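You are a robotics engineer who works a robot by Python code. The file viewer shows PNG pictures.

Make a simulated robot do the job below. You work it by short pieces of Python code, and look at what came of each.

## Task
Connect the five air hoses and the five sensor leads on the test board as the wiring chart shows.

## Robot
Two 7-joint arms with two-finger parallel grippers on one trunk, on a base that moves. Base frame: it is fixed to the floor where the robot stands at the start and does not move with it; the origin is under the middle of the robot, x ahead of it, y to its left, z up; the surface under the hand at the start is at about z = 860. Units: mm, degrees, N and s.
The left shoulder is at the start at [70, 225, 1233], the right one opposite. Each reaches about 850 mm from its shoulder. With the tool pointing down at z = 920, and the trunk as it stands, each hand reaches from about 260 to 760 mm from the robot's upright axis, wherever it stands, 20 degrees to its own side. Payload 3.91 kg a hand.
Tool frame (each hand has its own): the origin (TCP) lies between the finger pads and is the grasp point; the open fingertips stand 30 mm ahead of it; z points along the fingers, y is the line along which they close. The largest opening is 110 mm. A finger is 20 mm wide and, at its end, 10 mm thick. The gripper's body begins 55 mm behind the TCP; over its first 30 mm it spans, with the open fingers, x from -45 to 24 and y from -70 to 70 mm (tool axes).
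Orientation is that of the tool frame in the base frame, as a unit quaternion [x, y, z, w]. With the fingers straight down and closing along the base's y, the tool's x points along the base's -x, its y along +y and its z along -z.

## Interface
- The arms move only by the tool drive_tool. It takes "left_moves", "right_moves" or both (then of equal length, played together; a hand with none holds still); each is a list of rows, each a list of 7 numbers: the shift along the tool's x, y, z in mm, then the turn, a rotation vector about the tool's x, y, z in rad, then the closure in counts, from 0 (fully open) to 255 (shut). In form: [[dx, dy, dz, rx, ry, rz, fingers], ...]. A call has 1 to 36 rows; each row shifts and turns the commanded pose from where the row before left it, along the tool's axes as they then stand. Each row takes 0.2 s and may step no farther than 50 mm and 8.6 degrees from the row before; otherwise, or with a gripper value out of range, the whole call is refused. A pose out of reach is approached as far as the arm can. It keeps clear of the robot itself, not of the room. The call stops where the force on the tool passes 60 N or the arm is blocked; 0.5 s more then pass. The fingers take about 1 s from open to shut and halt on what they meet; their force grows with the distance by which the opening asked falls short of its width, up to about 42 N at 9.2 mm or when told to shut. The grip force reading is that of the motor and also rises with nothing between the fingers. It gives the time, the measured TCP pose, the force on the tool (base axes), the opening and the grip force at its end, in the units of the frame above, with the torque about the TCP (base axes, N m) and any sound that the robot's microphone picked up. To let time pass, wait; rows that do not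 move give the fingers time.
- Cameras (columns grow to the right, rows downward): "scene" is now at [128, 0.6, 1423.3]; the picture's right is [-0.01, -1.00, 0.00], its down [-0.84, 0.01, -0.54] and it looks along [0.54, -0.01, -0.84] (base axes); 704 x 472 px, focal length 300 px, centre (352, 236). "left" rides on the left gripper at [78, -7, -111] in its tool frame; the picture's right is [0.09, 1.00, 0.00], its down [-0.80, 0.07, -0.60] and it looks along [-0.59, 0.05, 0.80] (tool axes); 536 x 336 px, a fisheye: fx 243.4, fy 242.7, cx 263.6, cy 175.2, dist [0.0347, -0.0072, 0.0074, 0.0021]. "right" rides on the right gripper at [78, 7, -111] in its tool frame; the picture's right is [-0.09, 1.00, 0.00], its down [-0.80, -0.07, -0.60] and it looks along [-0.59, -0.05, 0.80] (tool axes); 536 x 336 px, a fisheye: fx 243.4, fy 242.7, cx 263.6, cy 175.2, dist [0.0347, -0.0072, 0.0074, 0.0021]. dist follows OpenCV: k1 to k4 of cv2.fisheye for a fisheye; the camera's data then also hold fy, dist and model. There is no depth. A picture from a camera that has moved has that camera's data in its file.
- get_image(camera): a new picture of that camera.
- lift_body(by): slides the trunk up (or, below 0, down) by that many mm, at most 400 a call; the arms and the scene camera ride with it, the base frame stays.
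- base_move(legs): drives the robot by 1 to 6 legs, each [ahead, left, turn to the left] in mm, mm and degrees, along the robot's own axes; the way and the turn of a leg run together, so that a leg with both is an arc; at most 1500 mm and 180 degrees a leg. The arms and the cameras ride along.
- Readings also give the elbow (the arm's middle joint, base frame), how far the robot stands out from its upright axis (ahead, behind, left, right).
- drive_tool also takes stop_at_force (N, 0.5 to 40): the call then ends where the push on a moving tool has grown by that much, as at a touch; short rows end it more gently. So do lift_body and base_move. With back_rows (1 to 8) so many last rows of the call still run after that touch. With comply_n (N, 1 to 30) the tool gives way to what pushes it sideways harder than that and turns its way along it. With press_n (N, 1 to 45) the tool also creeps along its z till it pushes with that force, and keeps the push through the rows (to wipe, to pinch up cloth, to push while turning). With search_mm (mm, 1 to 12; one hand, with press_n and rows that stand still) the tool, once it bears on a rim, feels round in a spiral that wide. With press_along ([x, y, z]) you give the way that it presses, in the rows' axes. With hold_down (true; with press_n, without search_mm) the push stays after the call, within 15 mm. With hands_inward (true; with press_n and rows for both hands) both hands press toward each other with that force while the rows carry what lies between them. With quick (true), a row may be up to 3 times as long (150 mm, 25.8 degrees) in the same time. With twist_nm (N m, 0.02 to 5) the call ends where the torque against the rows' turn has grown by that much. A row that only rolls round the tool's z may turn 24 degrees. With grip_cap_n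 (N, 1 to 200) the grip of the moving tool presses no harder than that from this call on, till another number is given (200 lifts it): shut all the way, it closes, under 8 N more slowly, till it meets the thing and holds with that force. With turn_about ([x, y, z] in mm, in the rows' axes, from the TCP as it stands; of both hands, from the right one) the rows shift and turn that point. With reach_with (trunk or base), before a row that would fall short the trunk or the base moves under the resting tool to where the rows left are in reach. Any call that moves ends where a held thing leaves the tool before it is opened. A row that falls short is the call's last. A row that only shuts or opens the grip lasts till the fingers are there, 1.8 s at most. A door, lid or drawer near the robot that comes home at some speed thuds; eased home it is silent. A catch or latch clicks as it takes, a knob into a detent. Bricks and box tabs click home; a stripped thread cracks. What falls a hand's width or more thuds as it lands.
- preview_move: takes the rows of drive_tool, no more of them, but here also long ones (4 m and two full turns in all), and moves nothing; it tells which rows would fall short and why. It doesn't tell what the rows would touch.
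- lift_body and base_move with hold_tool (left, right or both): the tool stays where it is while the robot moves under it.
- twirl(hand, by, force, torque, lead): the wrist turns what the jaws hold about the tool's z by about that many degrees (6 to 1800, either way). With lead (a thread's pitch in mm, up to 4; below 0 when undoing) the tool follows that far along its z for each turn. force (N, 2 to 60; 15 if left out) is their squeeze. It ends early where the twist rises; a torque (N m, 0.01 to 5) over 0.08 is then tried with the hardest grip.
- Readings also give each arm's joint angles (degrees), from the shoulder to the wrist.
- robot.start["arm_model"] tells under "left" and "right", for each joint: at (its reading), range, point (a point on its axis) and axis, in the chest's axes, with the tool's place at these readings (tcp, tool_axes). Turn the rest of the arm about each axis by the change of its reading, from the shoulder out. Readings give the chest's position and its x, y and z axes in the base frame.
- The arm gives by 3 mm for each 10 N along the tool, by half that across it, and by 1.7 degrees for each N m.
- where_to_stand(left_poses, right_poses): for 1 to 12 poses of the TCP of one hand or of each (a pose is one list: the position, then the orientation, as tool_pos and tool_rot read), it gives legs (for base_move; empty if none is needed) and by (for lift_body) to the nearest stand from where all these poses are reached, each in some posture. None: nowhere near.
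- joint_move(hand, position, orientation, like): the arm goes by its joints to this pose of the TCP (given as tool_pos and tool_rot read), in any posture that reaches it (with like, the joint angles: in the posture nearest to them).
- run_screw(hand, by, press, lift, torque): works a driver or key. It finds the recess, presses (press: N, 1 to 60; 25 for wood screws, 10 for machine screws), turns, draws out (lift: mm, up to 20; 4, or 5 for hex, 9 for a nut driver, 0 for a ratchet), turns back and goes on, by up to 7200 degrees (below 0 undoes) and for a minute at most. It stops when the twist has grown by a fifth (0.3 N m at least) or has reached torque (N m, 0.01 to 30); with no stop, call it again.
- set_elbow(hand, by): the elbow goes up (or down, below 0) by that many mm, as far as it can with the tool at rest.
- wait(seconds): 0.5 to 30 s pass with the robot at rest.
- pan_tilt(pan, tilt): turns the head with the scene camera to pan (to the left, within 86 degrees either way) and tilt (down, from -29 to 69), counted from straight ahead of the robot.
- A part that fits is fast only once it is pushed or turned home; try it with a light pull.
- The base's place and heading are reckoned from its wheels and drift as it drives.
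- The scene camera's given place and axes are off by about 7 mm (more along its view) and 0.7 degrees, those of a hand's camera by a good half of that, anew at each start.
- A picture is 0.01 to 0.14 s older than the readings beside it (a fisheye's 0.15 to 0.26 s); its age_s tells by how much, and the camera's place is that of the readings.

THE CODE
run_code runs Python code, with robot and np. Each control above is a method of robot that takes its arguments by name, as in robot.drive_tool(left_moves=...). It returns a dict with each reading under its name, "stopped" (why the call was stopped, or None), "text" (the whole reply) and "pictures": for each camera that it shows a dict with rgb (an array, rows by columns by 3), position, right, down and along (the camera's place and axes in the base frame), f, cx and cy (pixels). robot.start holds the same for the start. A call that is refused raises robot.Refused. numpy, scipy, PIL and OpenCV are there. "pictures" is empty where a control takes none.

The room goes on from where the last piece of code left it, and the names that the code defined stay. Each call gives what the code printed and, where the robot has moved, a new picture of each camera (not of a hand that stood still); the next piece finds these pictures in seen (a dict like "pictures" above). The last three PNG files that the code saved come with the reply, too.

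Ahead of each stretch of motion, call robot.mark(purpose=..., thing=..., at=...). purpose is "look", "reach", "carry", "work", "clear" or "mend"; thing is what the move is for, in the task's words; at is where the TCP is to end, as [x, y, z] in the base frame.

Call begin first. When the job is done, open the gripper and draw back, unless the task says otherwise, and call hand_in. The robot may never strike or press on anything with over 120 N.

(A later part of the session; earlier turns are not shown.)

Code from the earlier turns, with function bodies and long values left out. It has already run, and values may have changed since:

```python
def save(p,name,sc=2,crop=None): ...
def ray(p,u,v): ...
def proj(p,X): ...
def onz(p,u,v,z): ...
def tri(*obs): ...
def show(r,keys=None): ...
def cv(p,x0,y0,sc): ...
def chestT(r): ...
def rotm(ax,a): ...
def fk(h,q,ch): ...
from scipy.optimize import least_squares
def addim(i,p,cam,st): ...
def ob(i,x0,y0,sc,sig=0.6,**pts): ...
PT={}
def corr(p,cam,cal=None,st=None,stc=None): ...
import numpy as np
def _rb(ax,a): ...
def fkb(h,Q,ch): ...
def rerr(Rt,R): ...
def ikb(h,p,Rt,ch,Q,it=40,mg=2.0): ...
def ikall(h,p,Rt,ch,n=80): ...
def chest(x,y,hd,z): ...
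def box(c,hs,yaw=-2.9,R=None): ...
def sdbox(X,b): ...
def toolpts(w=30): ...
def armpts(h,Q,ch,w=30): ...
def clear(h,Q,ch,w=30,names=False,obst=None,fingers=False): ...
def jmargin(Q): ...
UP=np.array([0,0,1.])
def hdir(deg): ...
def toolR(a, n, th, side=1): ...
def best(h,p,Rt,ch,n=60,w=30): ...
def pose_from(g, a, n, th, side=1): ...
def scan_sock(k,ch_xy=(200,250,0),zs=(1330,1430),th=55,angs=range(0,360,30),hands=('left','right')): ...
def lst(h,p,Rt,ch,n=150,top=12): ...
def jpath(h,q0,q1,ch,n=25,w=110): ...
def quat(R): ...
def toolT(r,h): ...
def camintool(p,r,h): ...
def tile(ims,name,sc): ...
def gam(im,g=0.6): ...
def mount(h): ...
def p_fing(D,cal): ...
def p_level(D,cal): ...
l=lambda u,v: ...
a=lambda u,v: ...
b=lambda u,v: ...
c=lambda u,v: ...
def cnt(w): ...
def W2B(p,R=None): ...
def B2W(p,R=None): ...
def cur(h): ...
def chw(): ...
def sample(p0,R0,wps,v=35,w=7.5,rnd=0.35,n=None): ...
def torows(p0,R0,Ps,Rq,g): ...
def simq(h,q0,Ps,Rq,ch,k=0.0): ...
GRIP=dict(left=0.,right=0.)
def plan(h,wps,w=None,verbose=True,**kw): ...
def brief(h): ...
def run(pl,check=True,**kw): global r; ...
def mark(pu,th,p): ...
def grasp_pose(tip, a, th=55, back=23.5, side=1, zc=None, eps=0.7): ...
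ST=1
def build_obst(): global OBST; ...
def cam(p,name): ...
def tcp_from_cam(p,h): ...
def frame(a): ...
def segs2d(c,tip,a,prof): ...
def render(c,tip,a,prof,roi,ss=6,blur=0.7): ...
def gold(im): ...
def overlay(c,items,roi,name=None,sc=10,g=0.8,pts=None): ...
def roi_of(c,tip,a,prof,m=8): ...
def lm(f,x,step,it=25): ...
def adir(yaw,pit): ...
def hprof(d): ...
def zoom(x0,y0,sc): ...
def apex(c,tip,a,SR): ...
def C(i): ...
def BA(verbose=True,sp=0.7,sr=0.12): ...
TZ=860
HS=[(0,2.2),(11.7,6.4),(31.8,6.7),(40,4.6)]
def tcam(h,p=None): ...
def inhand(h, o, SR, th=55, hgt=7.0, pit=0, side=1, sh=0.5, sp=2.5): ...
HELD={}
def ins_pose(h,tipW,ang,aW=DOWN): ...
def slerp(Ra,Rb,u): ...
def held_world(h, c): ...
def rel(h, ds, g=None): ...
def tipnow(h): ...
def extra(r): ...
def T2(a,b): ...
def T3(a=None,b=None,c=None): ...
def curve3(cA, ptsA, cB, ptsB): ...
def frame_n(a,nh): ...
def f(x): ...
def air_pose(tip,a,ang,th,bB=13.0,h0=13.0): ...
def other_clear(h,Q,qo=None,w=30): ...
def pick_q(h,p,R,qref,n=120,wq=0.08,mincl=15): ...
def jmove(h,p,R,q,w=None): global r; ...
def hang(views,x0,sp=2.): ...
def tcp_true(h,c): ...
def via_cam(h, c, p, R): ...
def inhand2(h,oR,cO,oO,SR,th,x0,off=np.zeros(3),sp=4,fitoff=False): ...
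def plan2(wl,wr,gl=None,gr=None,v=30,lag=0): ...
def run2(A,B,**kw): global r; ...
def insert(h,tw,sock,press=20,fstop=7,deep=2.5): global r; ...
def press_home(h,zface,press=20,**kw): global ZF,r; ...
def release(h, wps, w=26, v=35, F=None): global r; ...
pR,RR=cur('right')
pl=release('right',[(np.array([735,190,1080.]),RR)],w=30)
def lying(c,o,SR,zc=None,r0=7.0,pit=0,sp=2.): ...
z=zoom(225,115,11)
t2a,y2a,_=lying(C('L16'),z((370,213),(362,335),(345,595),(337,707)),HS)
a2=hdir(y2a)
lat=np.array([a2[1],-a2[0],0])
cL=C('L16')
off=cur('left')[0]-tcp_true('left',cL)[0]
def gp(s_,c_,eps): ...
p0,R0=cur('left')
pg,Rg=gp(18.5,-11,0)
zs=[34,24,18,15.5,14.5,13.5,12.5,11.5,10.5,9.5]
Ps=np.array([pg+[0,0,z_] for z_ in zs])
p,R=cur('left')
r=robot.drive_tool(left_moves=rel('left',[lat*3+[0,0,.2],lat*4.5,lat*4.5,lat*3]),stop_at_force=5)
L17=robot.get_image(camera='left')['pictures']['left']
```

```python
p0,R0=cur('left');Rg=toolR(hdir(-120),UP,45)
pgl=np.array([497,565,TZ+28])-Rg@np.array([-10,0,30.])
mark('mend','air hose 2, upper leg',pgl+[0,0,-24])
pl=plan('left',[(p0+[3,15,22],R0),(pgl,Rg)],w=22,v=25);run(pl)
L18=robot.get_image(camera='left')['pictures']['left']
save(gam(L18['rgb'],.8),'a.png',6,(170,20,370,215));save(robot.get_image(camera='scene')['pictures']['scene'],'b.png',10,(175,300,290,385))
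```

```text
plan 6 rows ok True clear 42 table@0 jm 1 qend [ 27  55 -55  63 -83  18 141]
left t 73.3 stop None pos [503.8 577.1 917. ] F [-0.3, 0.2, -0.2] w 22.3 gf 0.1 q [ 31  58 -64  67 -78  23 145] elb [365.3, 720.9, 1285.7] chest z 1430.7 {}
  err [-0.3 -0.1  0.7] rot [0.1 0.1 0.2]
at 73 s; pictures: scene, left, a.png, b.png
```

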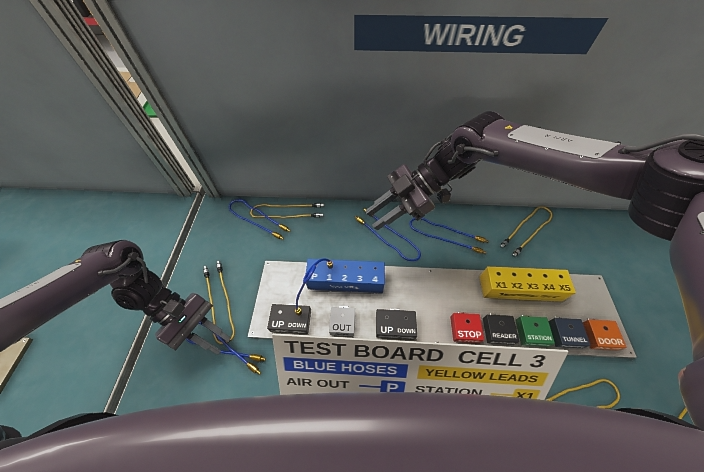

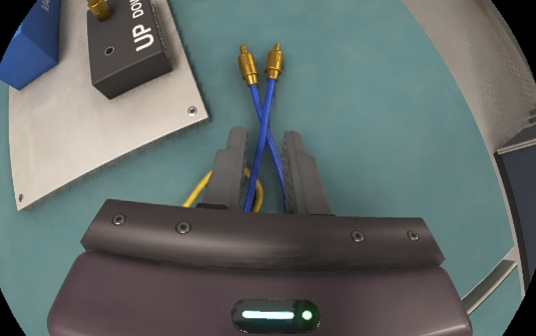

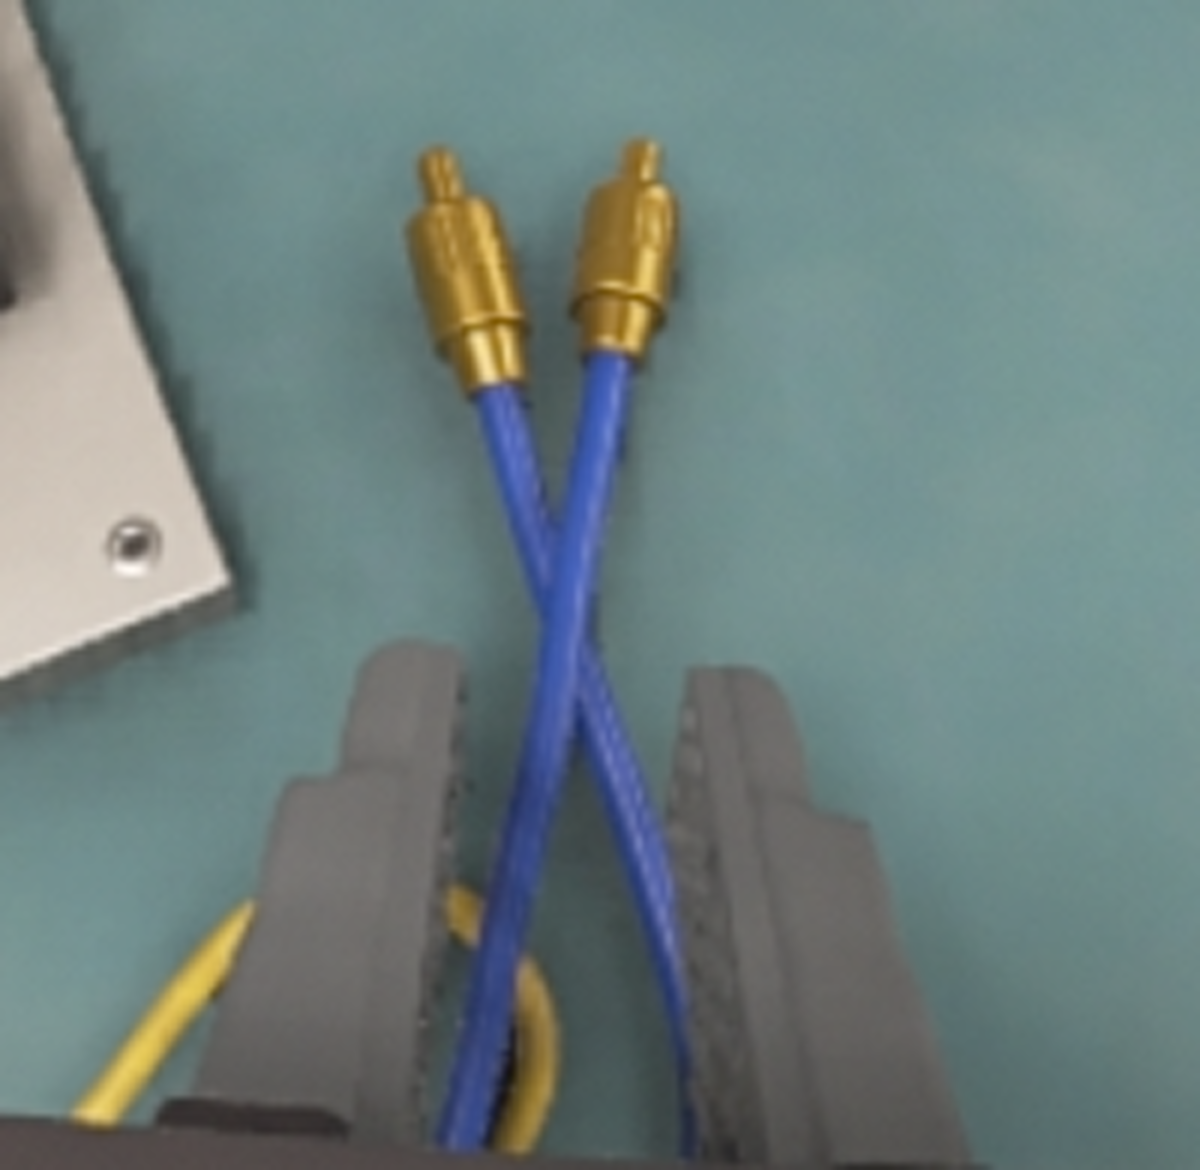

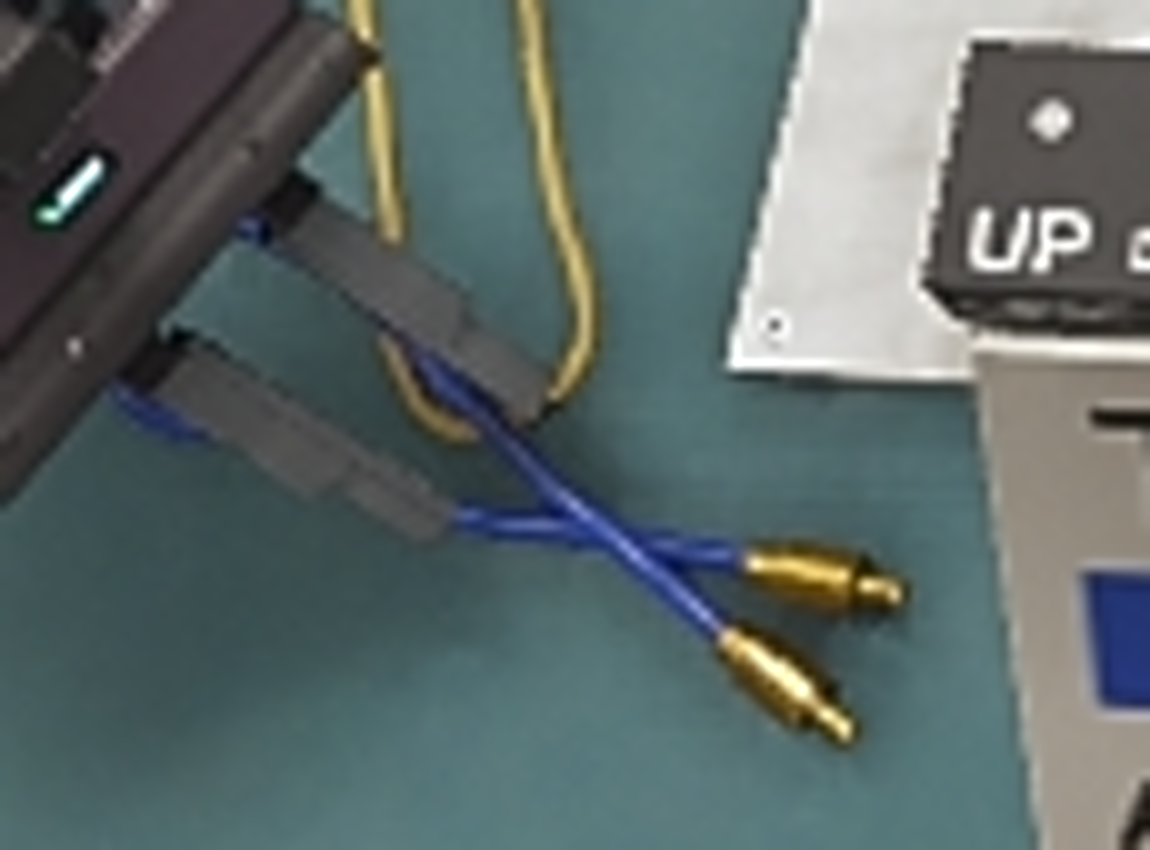

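```python
def locate(i,h,pic,**obs_):
    # add a picture with socket/screw observations and refit
    addim(i,pic,h,ST)
S18=robot.get_image(camera='scene')['pictures']['scene']
cL=cam(L18,'left');cs=cam(S18,'scene');z=zoom(170,20,6);zs_=zoom(175,300,10)
t2a,y2a,_=lying(cL,z((436,147),(452,200),(483,322),(497,382)),HS)
t2b,y2b,_=lying(cL,z((645,139),(635,182),(620,293),(612,347)),HS)
a2=hdir(y2a);lat=np.array([a2[1],-a2[0],0])
for s_ in(12,20,25,32,40): d=t2b-s_*hdir(y2b)-t2a;print(s_,round(-d@a2,1),round(d@lat,1))
for X,e in curve3(cL,z((600,420),(570,600),(535,790),(505,950),(462,1130)),cs,zs_((720,635),(620,545),(500,435),(385,330),(245,220))): print(X,e)
for X,e in curve3(cL,z((515,450),(600,720),(660,890),(685,1050)),cs,zs_((745,560),(600,535),(455,518),(200,435))): print('lower',X,e)
print(proj(cL,PT['sFL']),z((133,546)),tcp_true('left',cL)[0])
```

```text
lying [ 464.4  467.4  868.9 -102.5    4.3] res [ 0.6  1.  -0.5  0.  -0.3 -0.3  0.2 -0.6  0.3  2.2]
lying [ 435.6  476.2  866.4 -124.3   -1.2] res [-0.6  0.1  0.9 -0.5  0.  -0.6 -0.3  0.9 -0.2 -0.6]
12 13.5 25.6
20 20.9 22.6
25 25.6 20.7
32 32.1 18.1
40 39.5 15.1
[460.2 510.8 856.1] 0.9
[467.2 522.6 819.1] 0.0
[486.1 548.5 815.7] 0.0
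[501.8 569.8 815.8] 0.0
[520.2 592.5 832.7] 0.0
lower [477.3 519.1 874.9] 0.0
lower [483.  555.1 870.7] 0.0
lower [486.3 577.6 872.3] 0.0
lower [491.9 596.  868.8] 0.2
[188.6 109.3] [[191.8 110.6]] [502.3 578.9 915.6]
at 73 s; pictures: none, as the robot has not moved
```

```python
b2=hdir(y2b);latb=np.array([b2[1],-b2[0],0])
off=cur('left')[0]-tcp_true('left',cL)[0];off[2]=0
pg,Rg=grasp_pose(t2b+3.3*latb,b2,th=45,back=11,eps=18)
mark('mend','air hose 2, upper plug',pg+[0,0,-17])
pl=plan('left',[(pg+off*.5,Rg)],v=25);run(pl)
L19=robot.get_image(camera='left')['pictures']['left']
save(gam(L19['rgb'],.8),'a.png',10,(205,105,315,215))
```

```text
plan 6 rows ok True clear 46 board@5 jm 6 qend [ 22  59 -62  85 -69  16 155]
left t 75.4 stop None pos [447.4 499.1 903.7] F [-0.1, 0.0, 1.3] w 22.3 gf 0.0 q [ 25  60 -68  86 -67  17 156] elb [346.6, 727.3, 1284.0] chest z 1430.0 {}
  err [-0.4  1.2 -2.6] rot [ 0.1 -0.  -0.1]
at 75 s; pictures: scene, left, a.png
```

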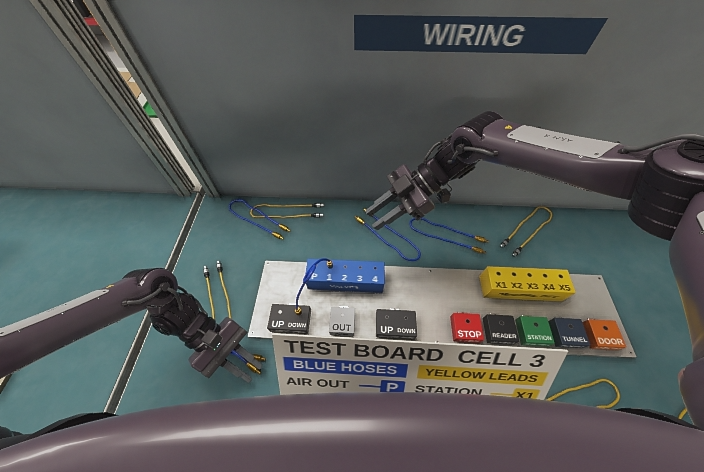

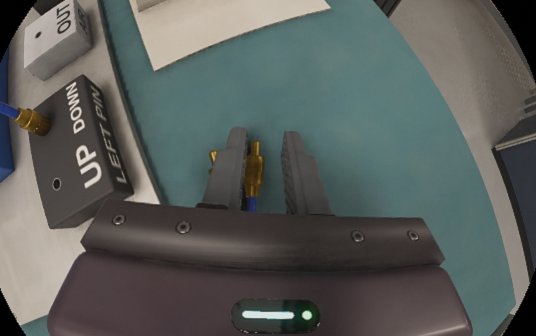

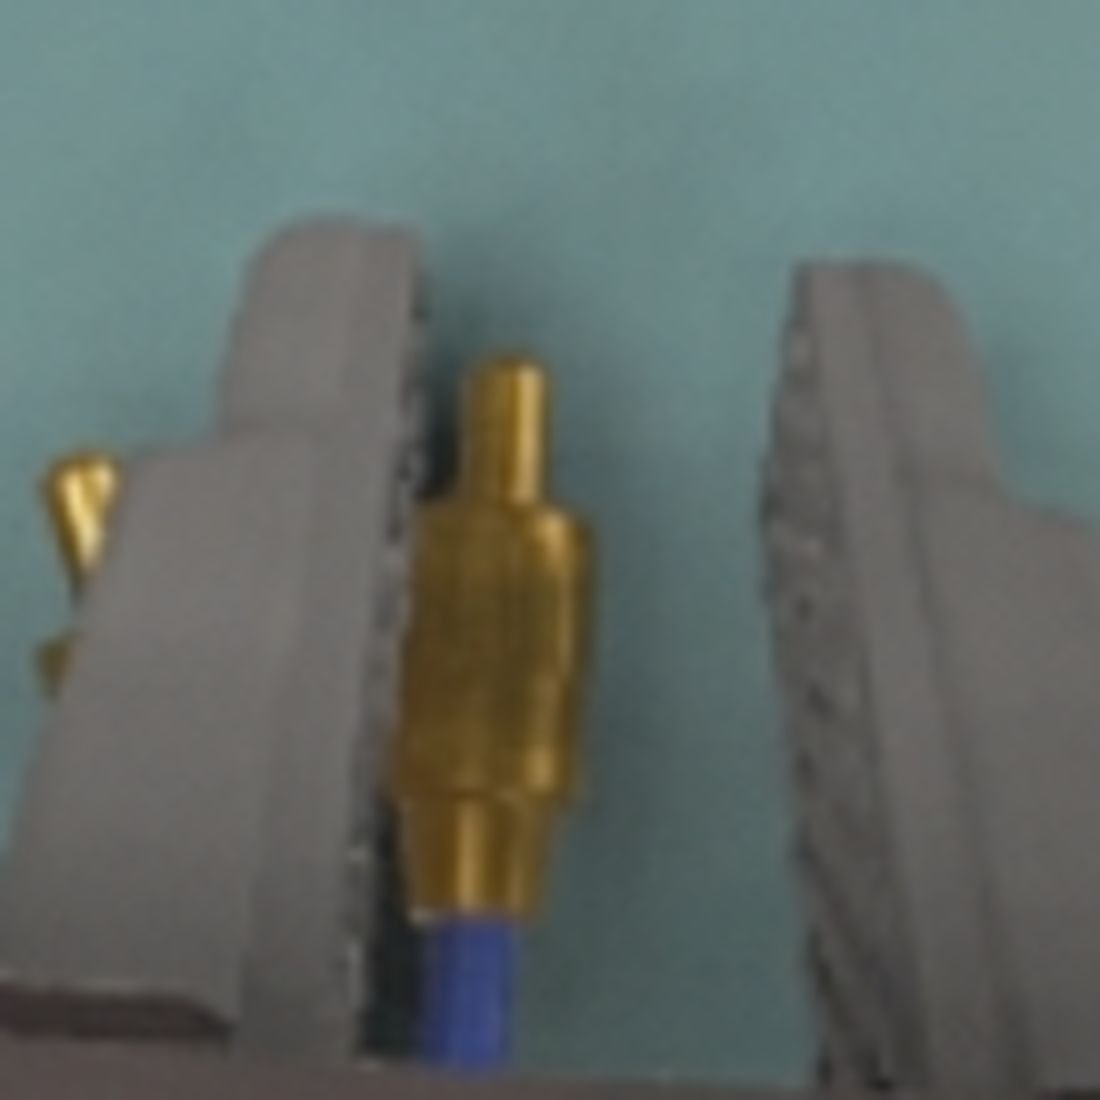

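```python
def descend(h,c,tip,yaw,th,back,latoff=0,w=None,zc=None,fs=3,under=2.5):
    global r
    a=hdir(yaw);lt=np.array([a[1],-a[0],0]);pg,Rg=via_cam(h,c,*grasp_pose(tip+latoff*lt,a,th=th,back=back,eps=0,zc=zc))
    pg[2]=(pg[2]+grasp_pose(tip,a,th=th,back=back,eps=0,zc=zc)[0][2])/2
    p0,R0=cur(h);H=p0[2]-pg[2];zs=[z_ for z_ in(38,31,24,19,14.5,10.5,7,4.5,2.8,1.4,0,-1.2,-under) if z_<H-1.5]
    Ps=np.array([pg+[0,0,z_] for z_ in zs]);Ps[0,:2]=(Ps[0,:2]*2+p0[:2])/3;Rq=[slerp(R0,Rg,.6)]+[Rg]*(len(zs)-1)
    g=GRIP[h] if w is None else cnt(w)
    r=robot.drive_tool(**{h+'_moves':torows(p0,R0,Ps,Rq,g)},stop_at_force=fs);GRIP[h]=g
    p,R=cur(h);cz=(p+R@np.array([-10,0,30]))[2];print('corner z %.1f'%cz,r[h+'_ft_force'],(r['stopped'] or 'no stop')[:18],'xy err',(p-pg)[:2]);return cz-(TZ if zc is None else zc)
def shut(h):
    global r
    r=robot.drive_tool(**{h+'_moves':[[0,0,0,0,0,0,255]]});GRIP[h]=255.;print('shut',r[h+'_width'],r[h+'_gripper_force'],r[h+'_ft_force'])
def pic(h): return robot.get_image(camera=h)['pictures'][h]
cL=cam(L19,'left');t2b,y2b,_=lying(cL,zoom(205,105,10)((510,355),(500,503),(483,792),(475,912)),HS)
print('tcp',tcp_true('left',cL)[0],(tcp_true('left',cL)[0]-t2b)@np.array([np.sin(np.radians(y2b)),-np.cos(np.radians(y2b)),0]))
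hz=descend('left',cL,t2b,y2b,45,11.5,latoff=3.6)
La=pic('left')
if hz<3.5: shut('left')
Lb=pic('left');tile([gam(x['rgb'][105:215,205:315],.8) for x in(La,Lb)],'a.png',7)
```

```text
lying [ 437.4  473.3  865.7 -123.9   -1.9] res [-0.  -0.4  0.2 -1.3 -0.1 -0.1 -0.   1.6 -0.8 -0.9]
tcp [447.8 498.3 904.3] 5.265463175553297
corner z 860.2 [0.6, 0.3, 0.3] stopped in row 8 ( xy err [ 0.4 -1.7]
shut 12.3 41.7 [-0.5, -1.1, -0.2]
at 79 s; pictures: scene, left, a.png
```

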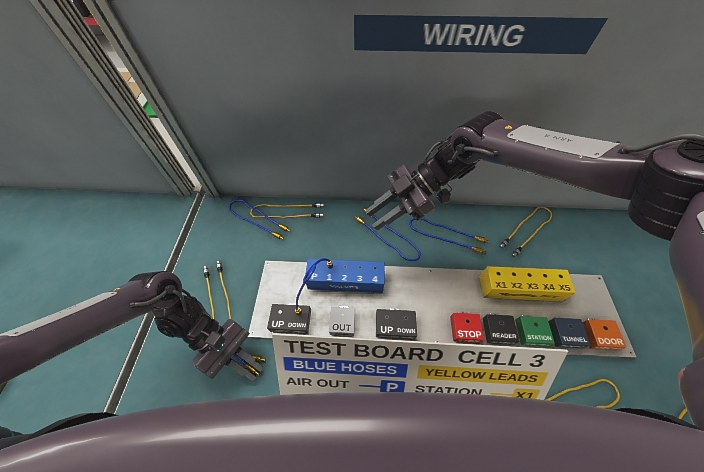

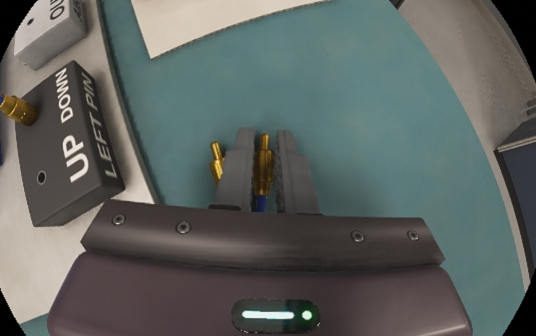

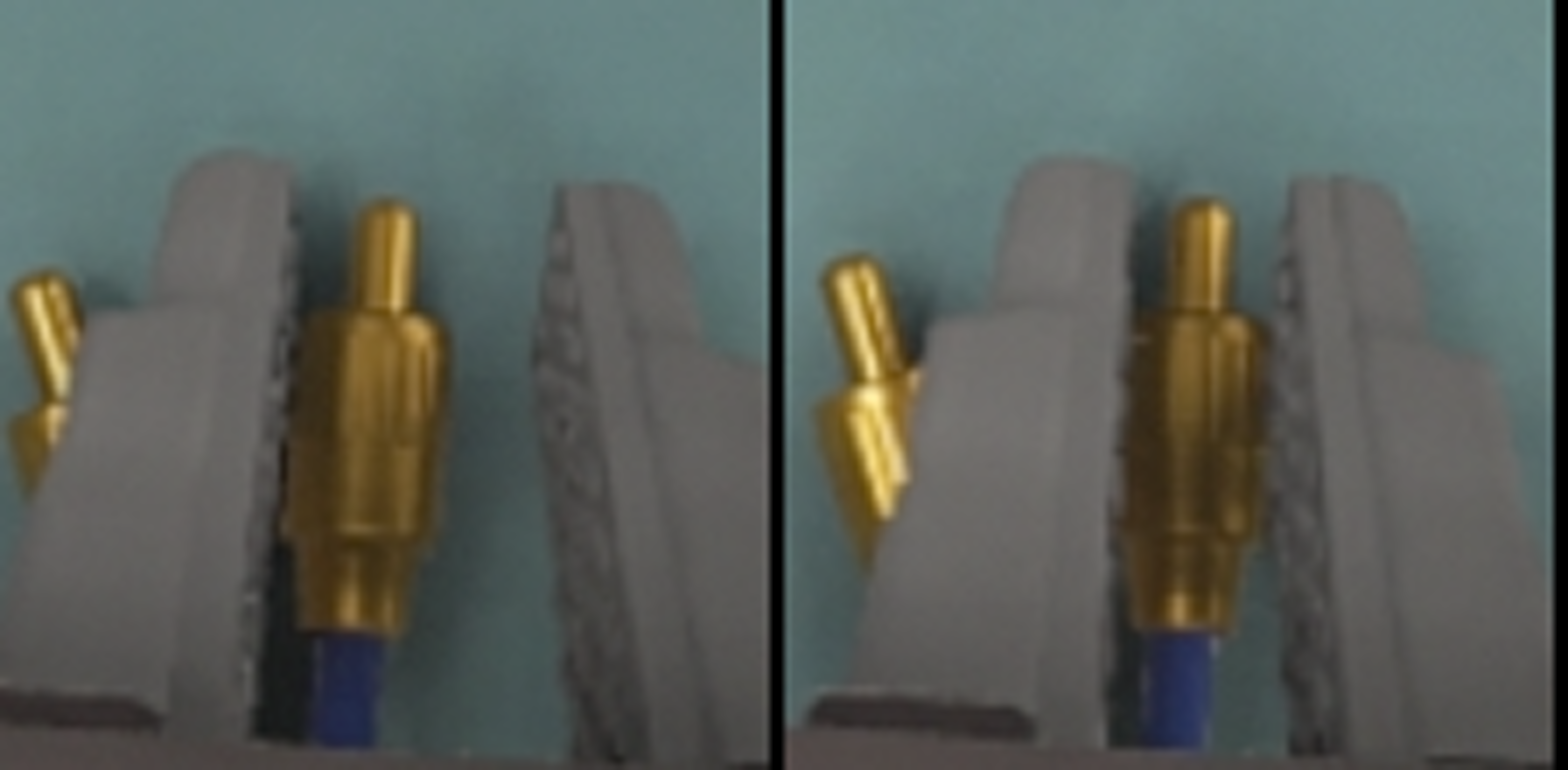

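```python
HELD['left']=inhand('left',zoom(205-112,105,7)((1204,198),(1197,310),(1183,533),(1179,630)),HS,th=45,pit=-1)
p0,R0=cur('left');R1=rotm(UP,np.radians(22))@R0
p1=np.array([489,460,867+22.])-R1@HELD['left'][0]
mark('mend','air hose 2, uncross its legs',p1-[0,0,22])
pl=plan('left',[(p0+[3,-2,28],R0),(p1+[-6,2,6],R1),(p1,R1)],v=18);run(pl)
save(gam(pic('left')['rgb'],.8),'a.png',7,(180,90,370,215));save(pic('scene'),'b.png',10,(175,300,290,385))
```

```text
inhand [12.7  6.8  0.1 -2.1  0.1] res [-0.1  0.1  0.1 -1.2  0.3  0.1 -0.3  0.8 -0.4 -0.5  0.1  0.1]
plan 7 rows ok True clear 36 board@0 jm 1 qend [  7  59 -43  87 -61  16 171]
left t 80.7 stop None pos [494.8 487.1 910.3] F [1.5, 0.7, 0.1] w 12.3 gf 41.7 q [ 10  61 -48  88 -58  17 173] elb [307.3, 729.5, 1279.3] chest z 1430.5 {}
  err [ 0.4  0.8 -1. ] rot [-0.   0.  -0.1]
at 81 s; pictures: scene, left, a.png, b.png
```

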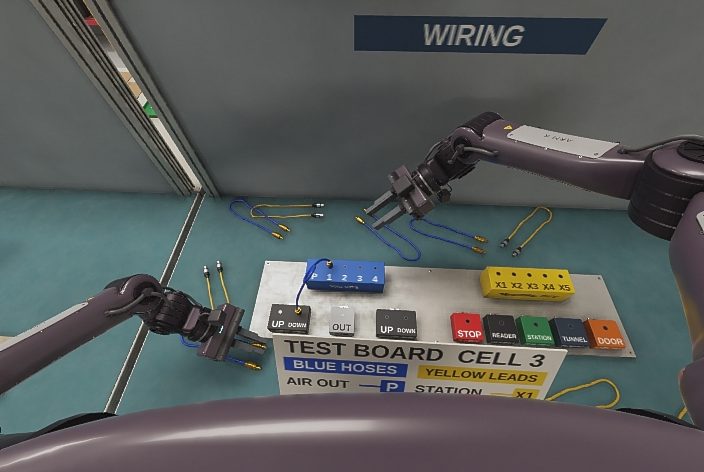

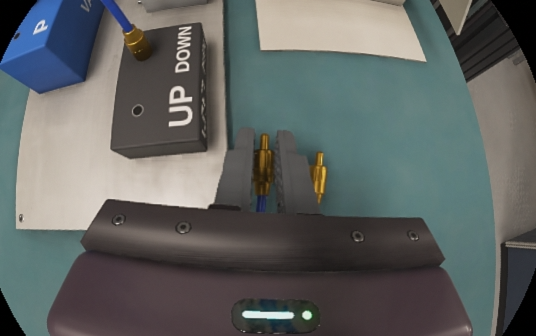

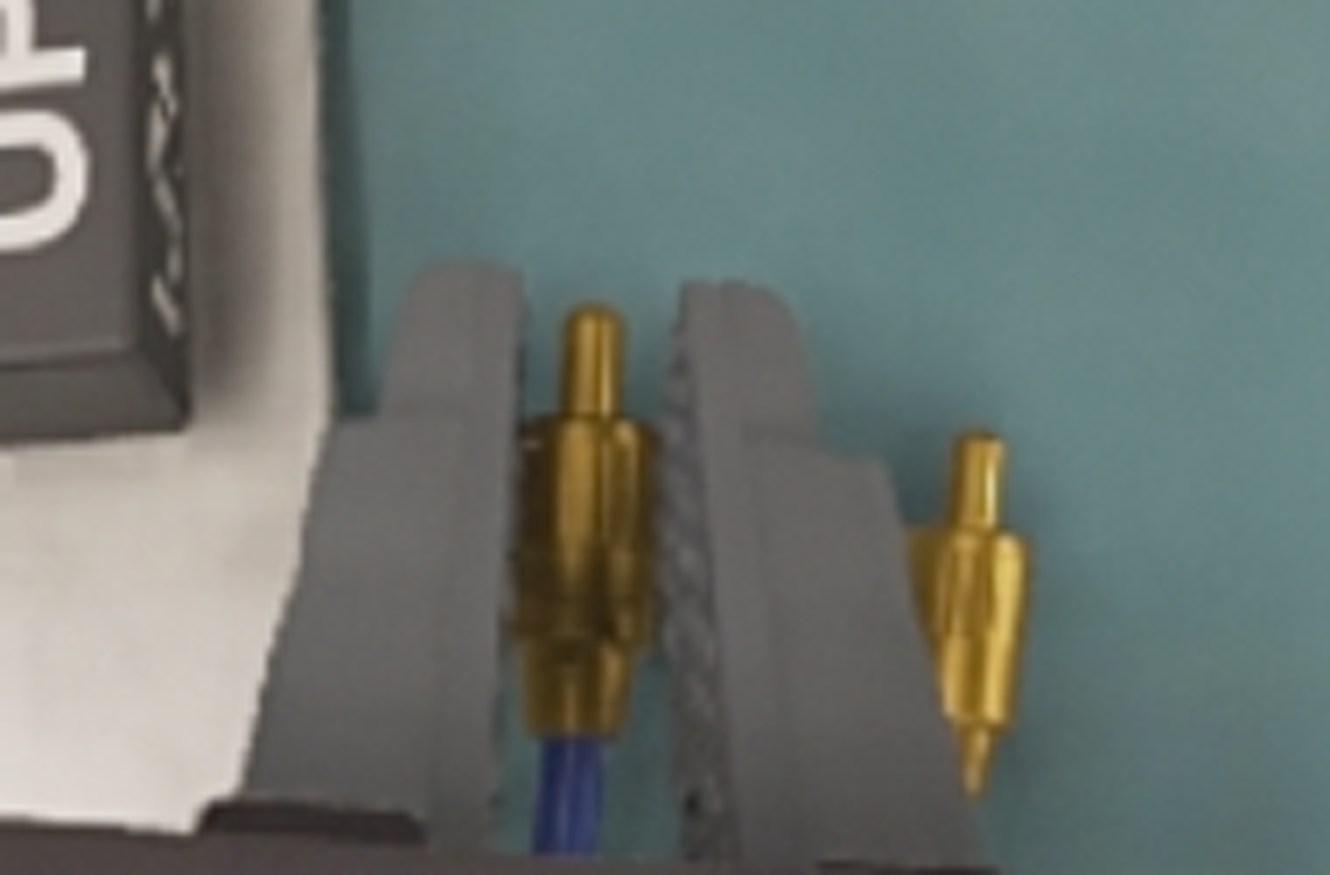

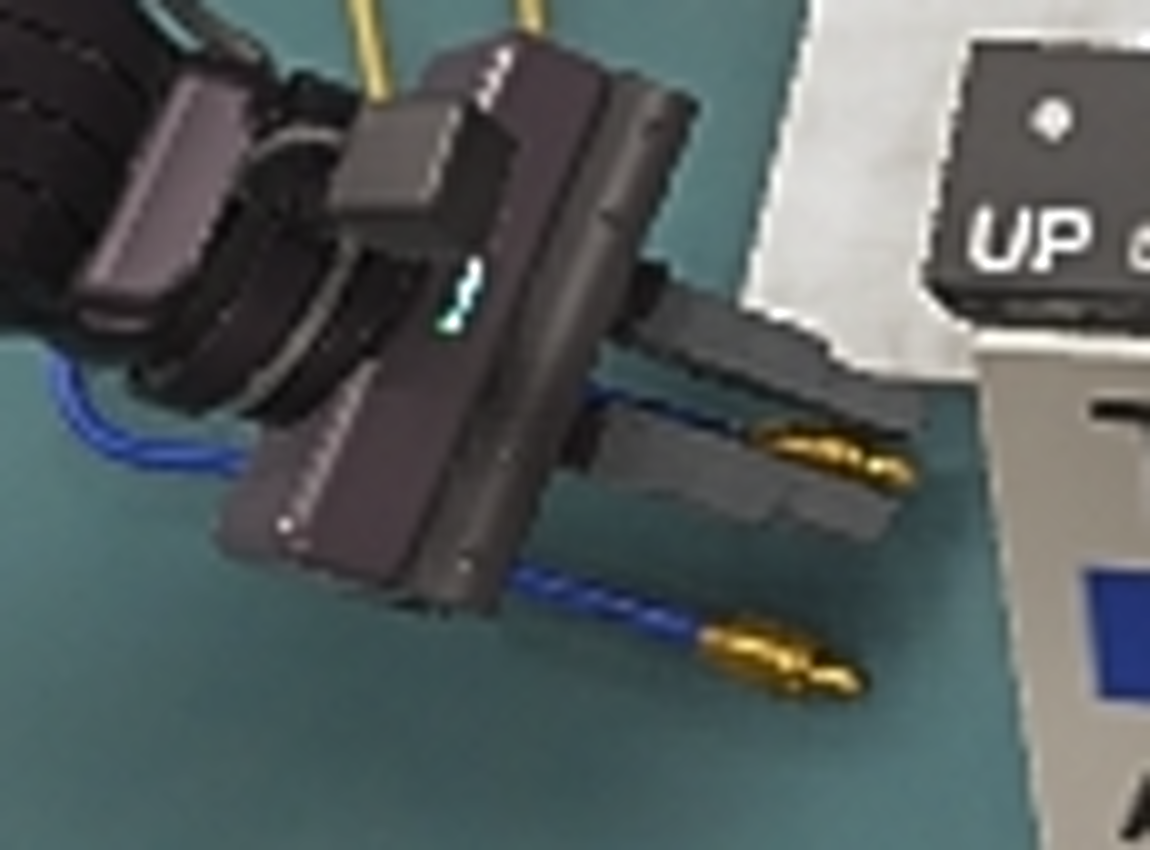

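```python
L20=pic('left');cL=cam(L20,'left')
t2a,y2a,_=lying(cL,zoom(180,90,7)((980,432),(976,527),(967,722),(None,None)),HS)
p0,R0=cur('left');cz=(p0+R0@np.array([-10,0,30]))[2]
r=robot.drive_tool(left_moves=rel('left',[(-2,0,-7),(-1,0,-7),(0,0,-(cz-861.2-14)*.7),(0,0,-(cz-861.2-14)*.3)])+[[0,0,0,0,0,0,cnt(24)]]);GRIP['left']=cnt(24);brief('left')
pg,Rg=grasp_pose(t2a,hdir(y2a),th=55,back=24.5,eps=22)
p0,R0=cur('left');mark('reach','air hose 2, first end',pg-[0,0,22])
pl=plan('left',[(p0+[0,4,24],slerp(R0,Rg,.3)),(pg,Rg)],w=27,v=20);run(pl)
L21=pic('left');save(gam(L21['rgb'],.8),'a.png',10,(195,105,315,215))
```

```text
lying [ 447.1  472.1  866.6 -103.2   -0.8] res [-0.  -0.5  0.1  0.5 -0.1 -0.1 -0.1 -0.4]
left t 82.5 stop None pos [490.9 487.4 891.8] F [-0.1, -0.1, 0.3] w 24.4 gf 0.0 q [ 10  58 -50  84 -58  17 170] elb [310.8, 722.0, 1266.6] chest z 1430.5 {}
plan 5 rows ok True clear 45 table@4 jm 2 qend [  9  62 -51  79 -62  32 161]
left t 84.1 stop None pos [457.3 514.5 906.4] F [-0.3, 0.5, -0.2] w 27.6 gf 0.1 q [  8  62 -50  80 -62  31 161] elb [304.8, 728.2, 1278.7] chest z 1430.5 {}
  err [ 0.3  0.2 -1. ] rot [ 0.2 -0.1 -0. ]
at 84 s; pictures: scene, left, a.png
```

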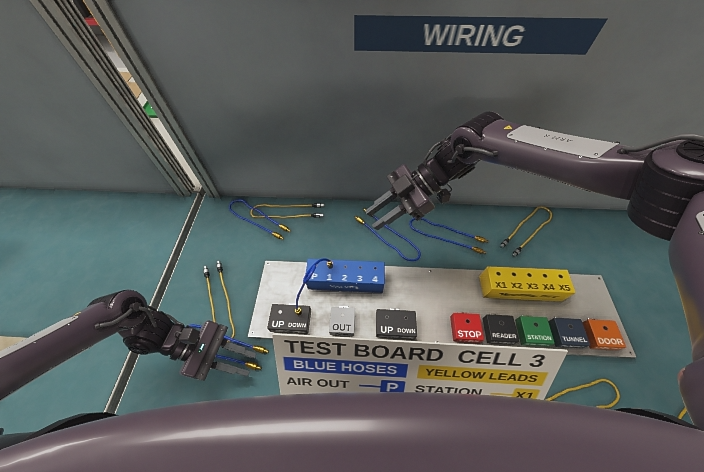

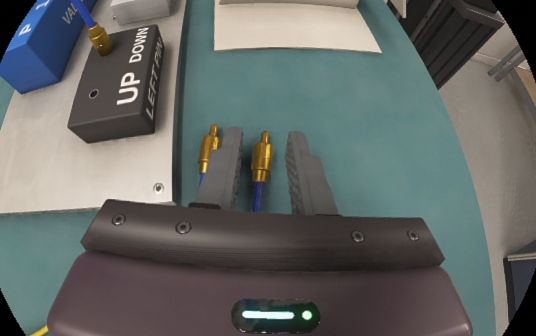

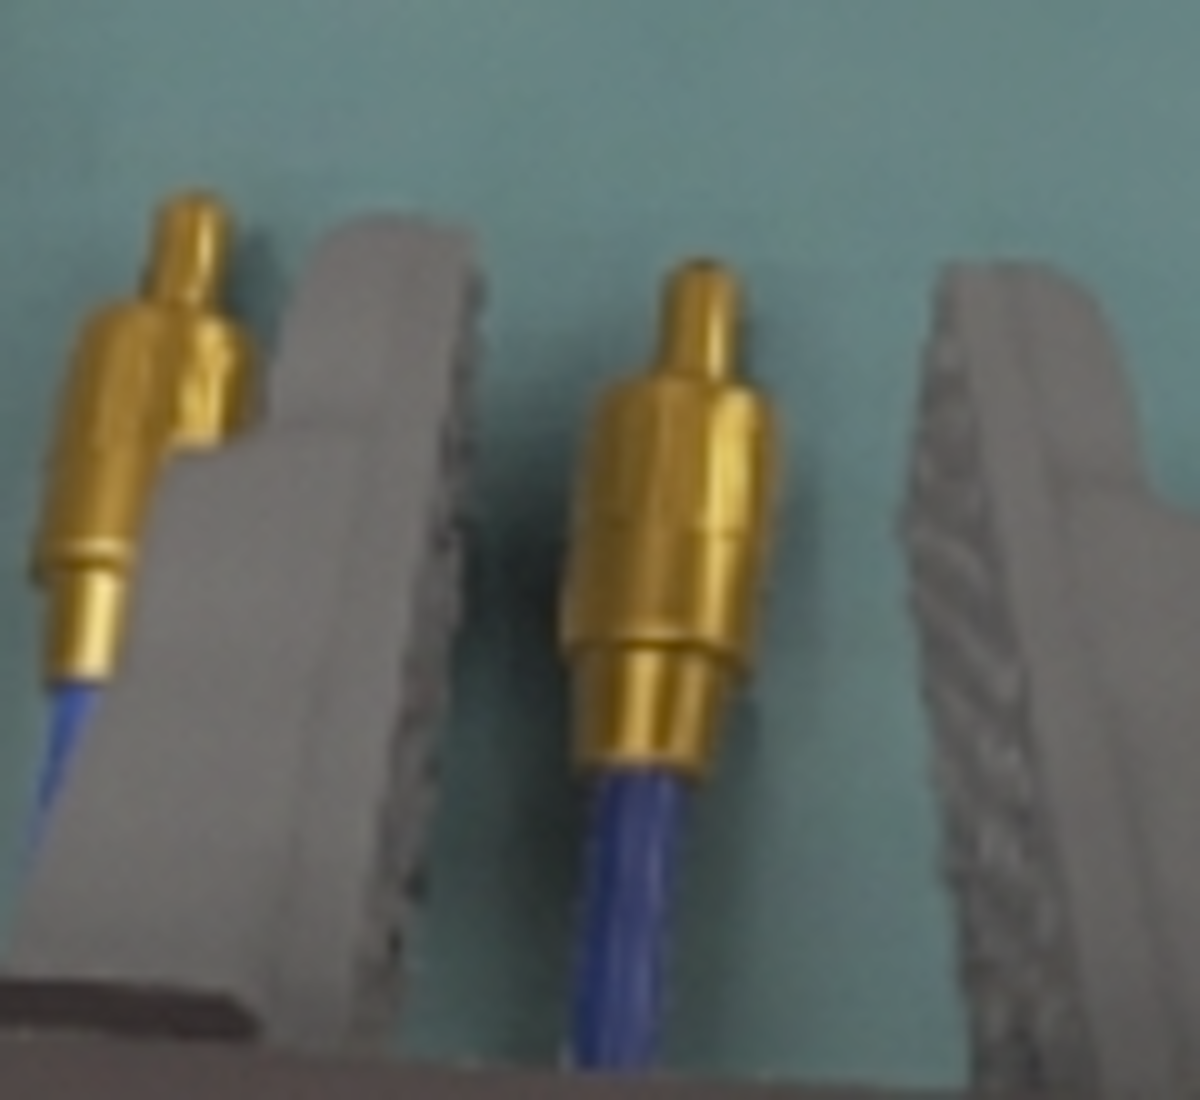

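```python
cL=cam(L21,'left');t2a,y2a,_=lying(cL,zoom(195,105,10)((706,257),(688,378),(655,642),(641,765)),HS)
hz=descend('left',cL,t2a,y2a,55,24.8)
if hz<2.5: shut('left')
Lb=pic('left');save(gam(Lb['rgb'],.8),'a.png',10,(225,105,305,205))
```

```text
lying [ 446.7  472.7  867.2 -106.9    0.6] res [-0.3  0.4  0.4 -0.6  0.2 -0.1 -0.2  0.3 -0.1  0.3]
corner z 859.4 [-0.6, -0.3, 0.0] stopped in row 9 ( xy err [-0.5 -1.6]
shut 12.3 41.8 [0.1, -0.7, -0.5]
at 87 s; pictures: scene, left, a.png
```

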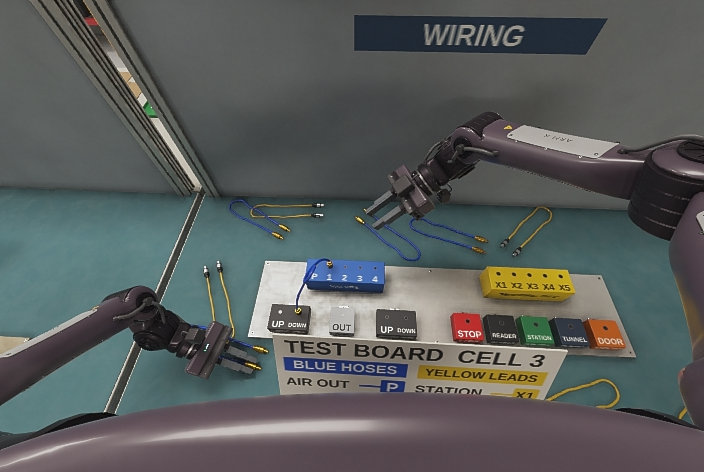

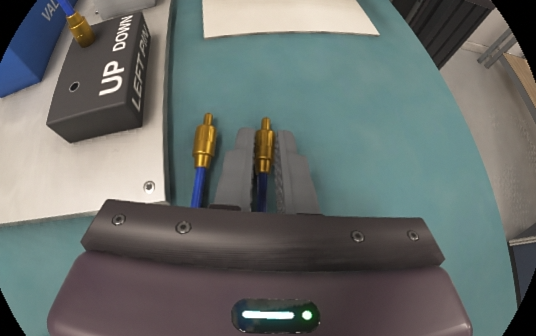

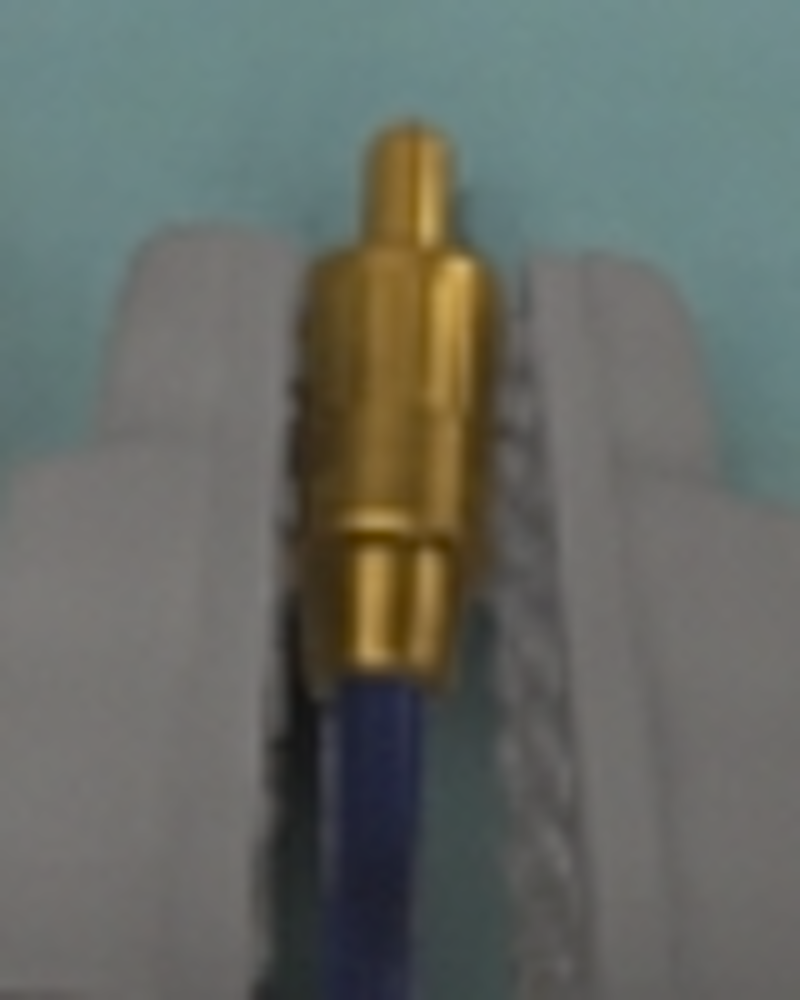

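```python
HELD['left']=inhand('left',zoom(225,105,10)((412,120),(403,243),(387,528),(380,672)),HS,pit=0)
p0,R0=cur('left')
for ang in(120,150,180):
    pi,Ri=ins_pose('left',[640,500,1240],ang)
    pl=plan('left',[(p0+[0,20,70],R0),(np.array([520,580,1120.]),slerp(R0,Ri,.55)),(pi,Ri)],v=35)
```

```text
inhand [24.3  7.  -0.  -0.4 -0.2] res [-0.3  0.2  0.3 -0.6  0.1  0.6 -0.1 -0.2 -0.  -0.1 -0.  -0.1]
plan 24 rows ok True clear 36 table@0 jm 8 qend [ 39  83 -20 122 -76  19  72]
plan 21 rows ok True clear 36 table@0 jm 7 qend [ 24  89  -6 136 -70   2 109]
plan 19 rows ok True clear 36 table@0 jm 0 qend [112  75 -92 142 -83 -13 156]
at 87 s; pictures: none, as the robot has not moved
```

```python
Ra=pic('right');Sa=pic('scene')
save(gam(Ra['rgb'],.7),'a.png',7,(250,40,380,200));save(Sa,'b.png',12,(280,245,350,325))
for pos,ang in(([720,520,1180],140),([740,520,1180],150),([740,500,1200],165)):
    pi,Ri=ins_pose('left',pos,ang)
    pl=plan('left',[(p0+[0,20,70],R0),(np.array([560,600,1090.]),slerp(R0,Ri,.55)),(pi,Ri)],v=35)
```

```text
plan 22 rows ok True clear 36 table@0 jm 13 qend [ 43  74 -33 113 -70  -2  81]
plan 21 rows ok True clear 36 table@0 jm 11 qend [ 45  70 -34 112 -72 -11  91]
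plan 20 rows ok True clear 36 table@0 jm 1 qend [ 50  62 -34 117 -83 -24 114]
at 87 s; pictures: a.png, b.png
```

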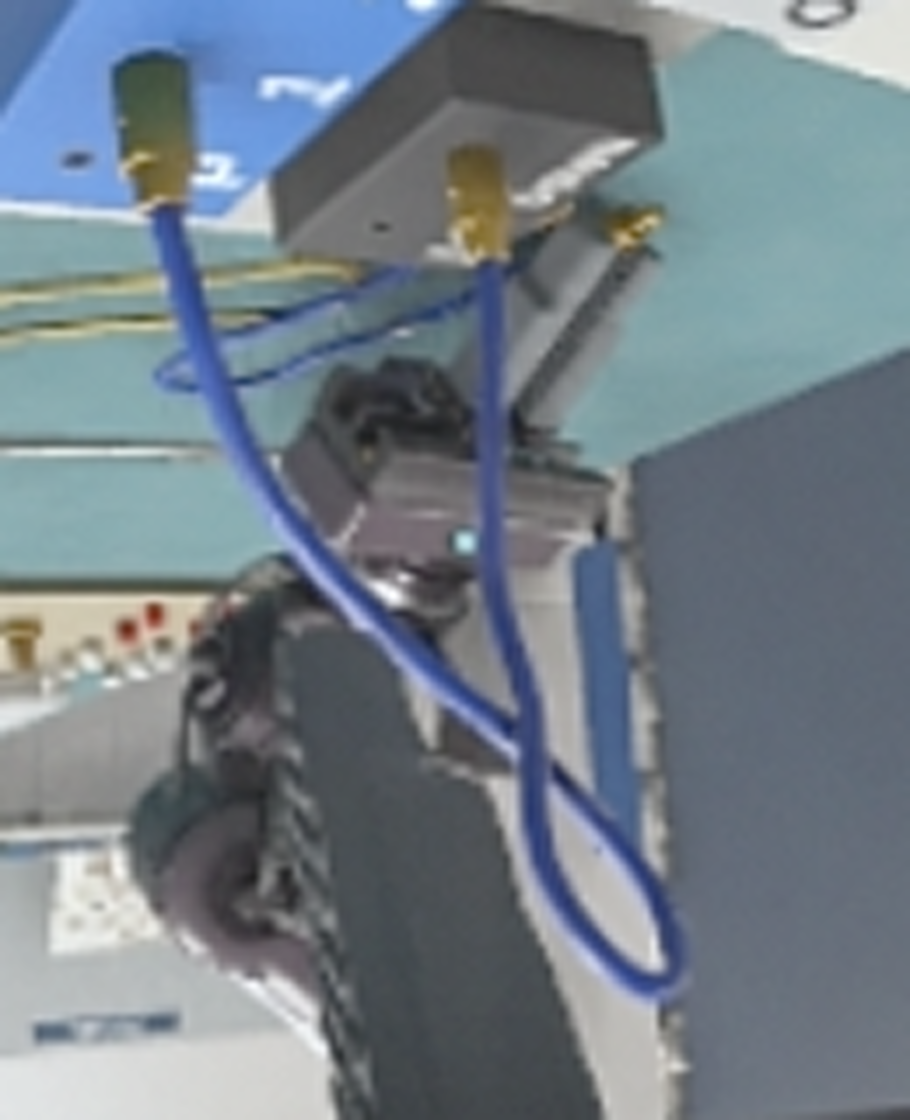

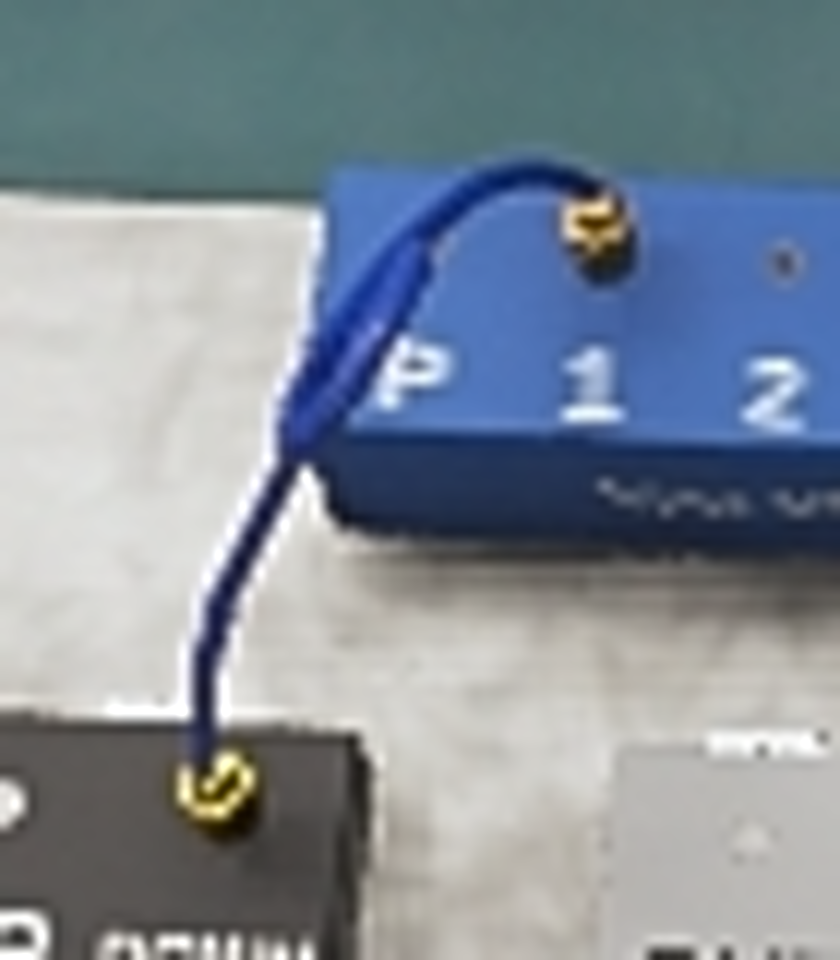

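```python
pi,Ri=ins_pose('left',[735,530,1175],145)
pl=plan('left',[(p0+[0,20,70],R0),(np.array([580,620,1090.]),slerp(R0,Ri,.55)),(pi,Ri)],v=32)
mark('carry','air hose 2, to hand its free plug over',pi)
run(pl)
robot.wait(seconds=1.5)
Sa,La,Ra=pic('scene'),pic('left'),pic('right')
```

```text
plan 22 rows ok True clear 35 table@0 jm 12 qend [ 45  73 -36 111 -69  -5  84]
left t 92.8 stop None pos [ 718.6  539.6 1220.3] F [0.4, 1.0, 0.0] w 12.4 gf 41.7 q [ 42  74 -33 112 -69  -5  84] elb [342.7, 758.0, 1375.6] chest z 1431.2 {}
  err [-1.4 -0.8  2.1] rot [-0.1 -0.4 -0.3]
at 96 s; pictures: scene, left
```

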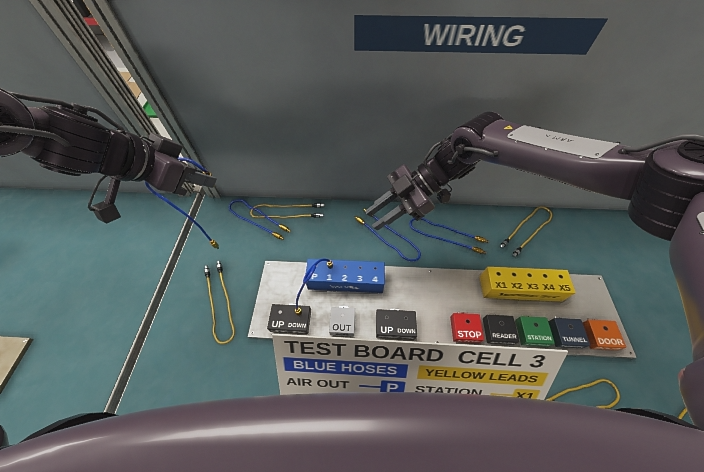

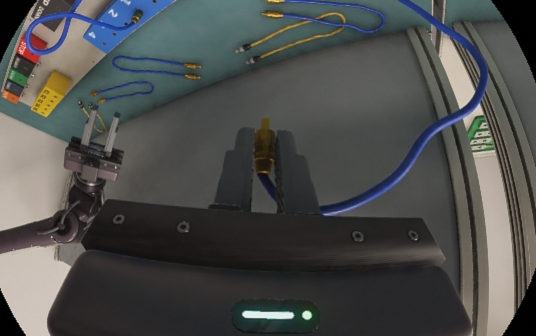

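```python
save(Sa,'a.png',7,(110,130,260,280));save(gam(Ra['rgb'],.7),'b.png',5,(130,40,400,260))
```

```text
at 96 s; pictures: a.png, b.png
```

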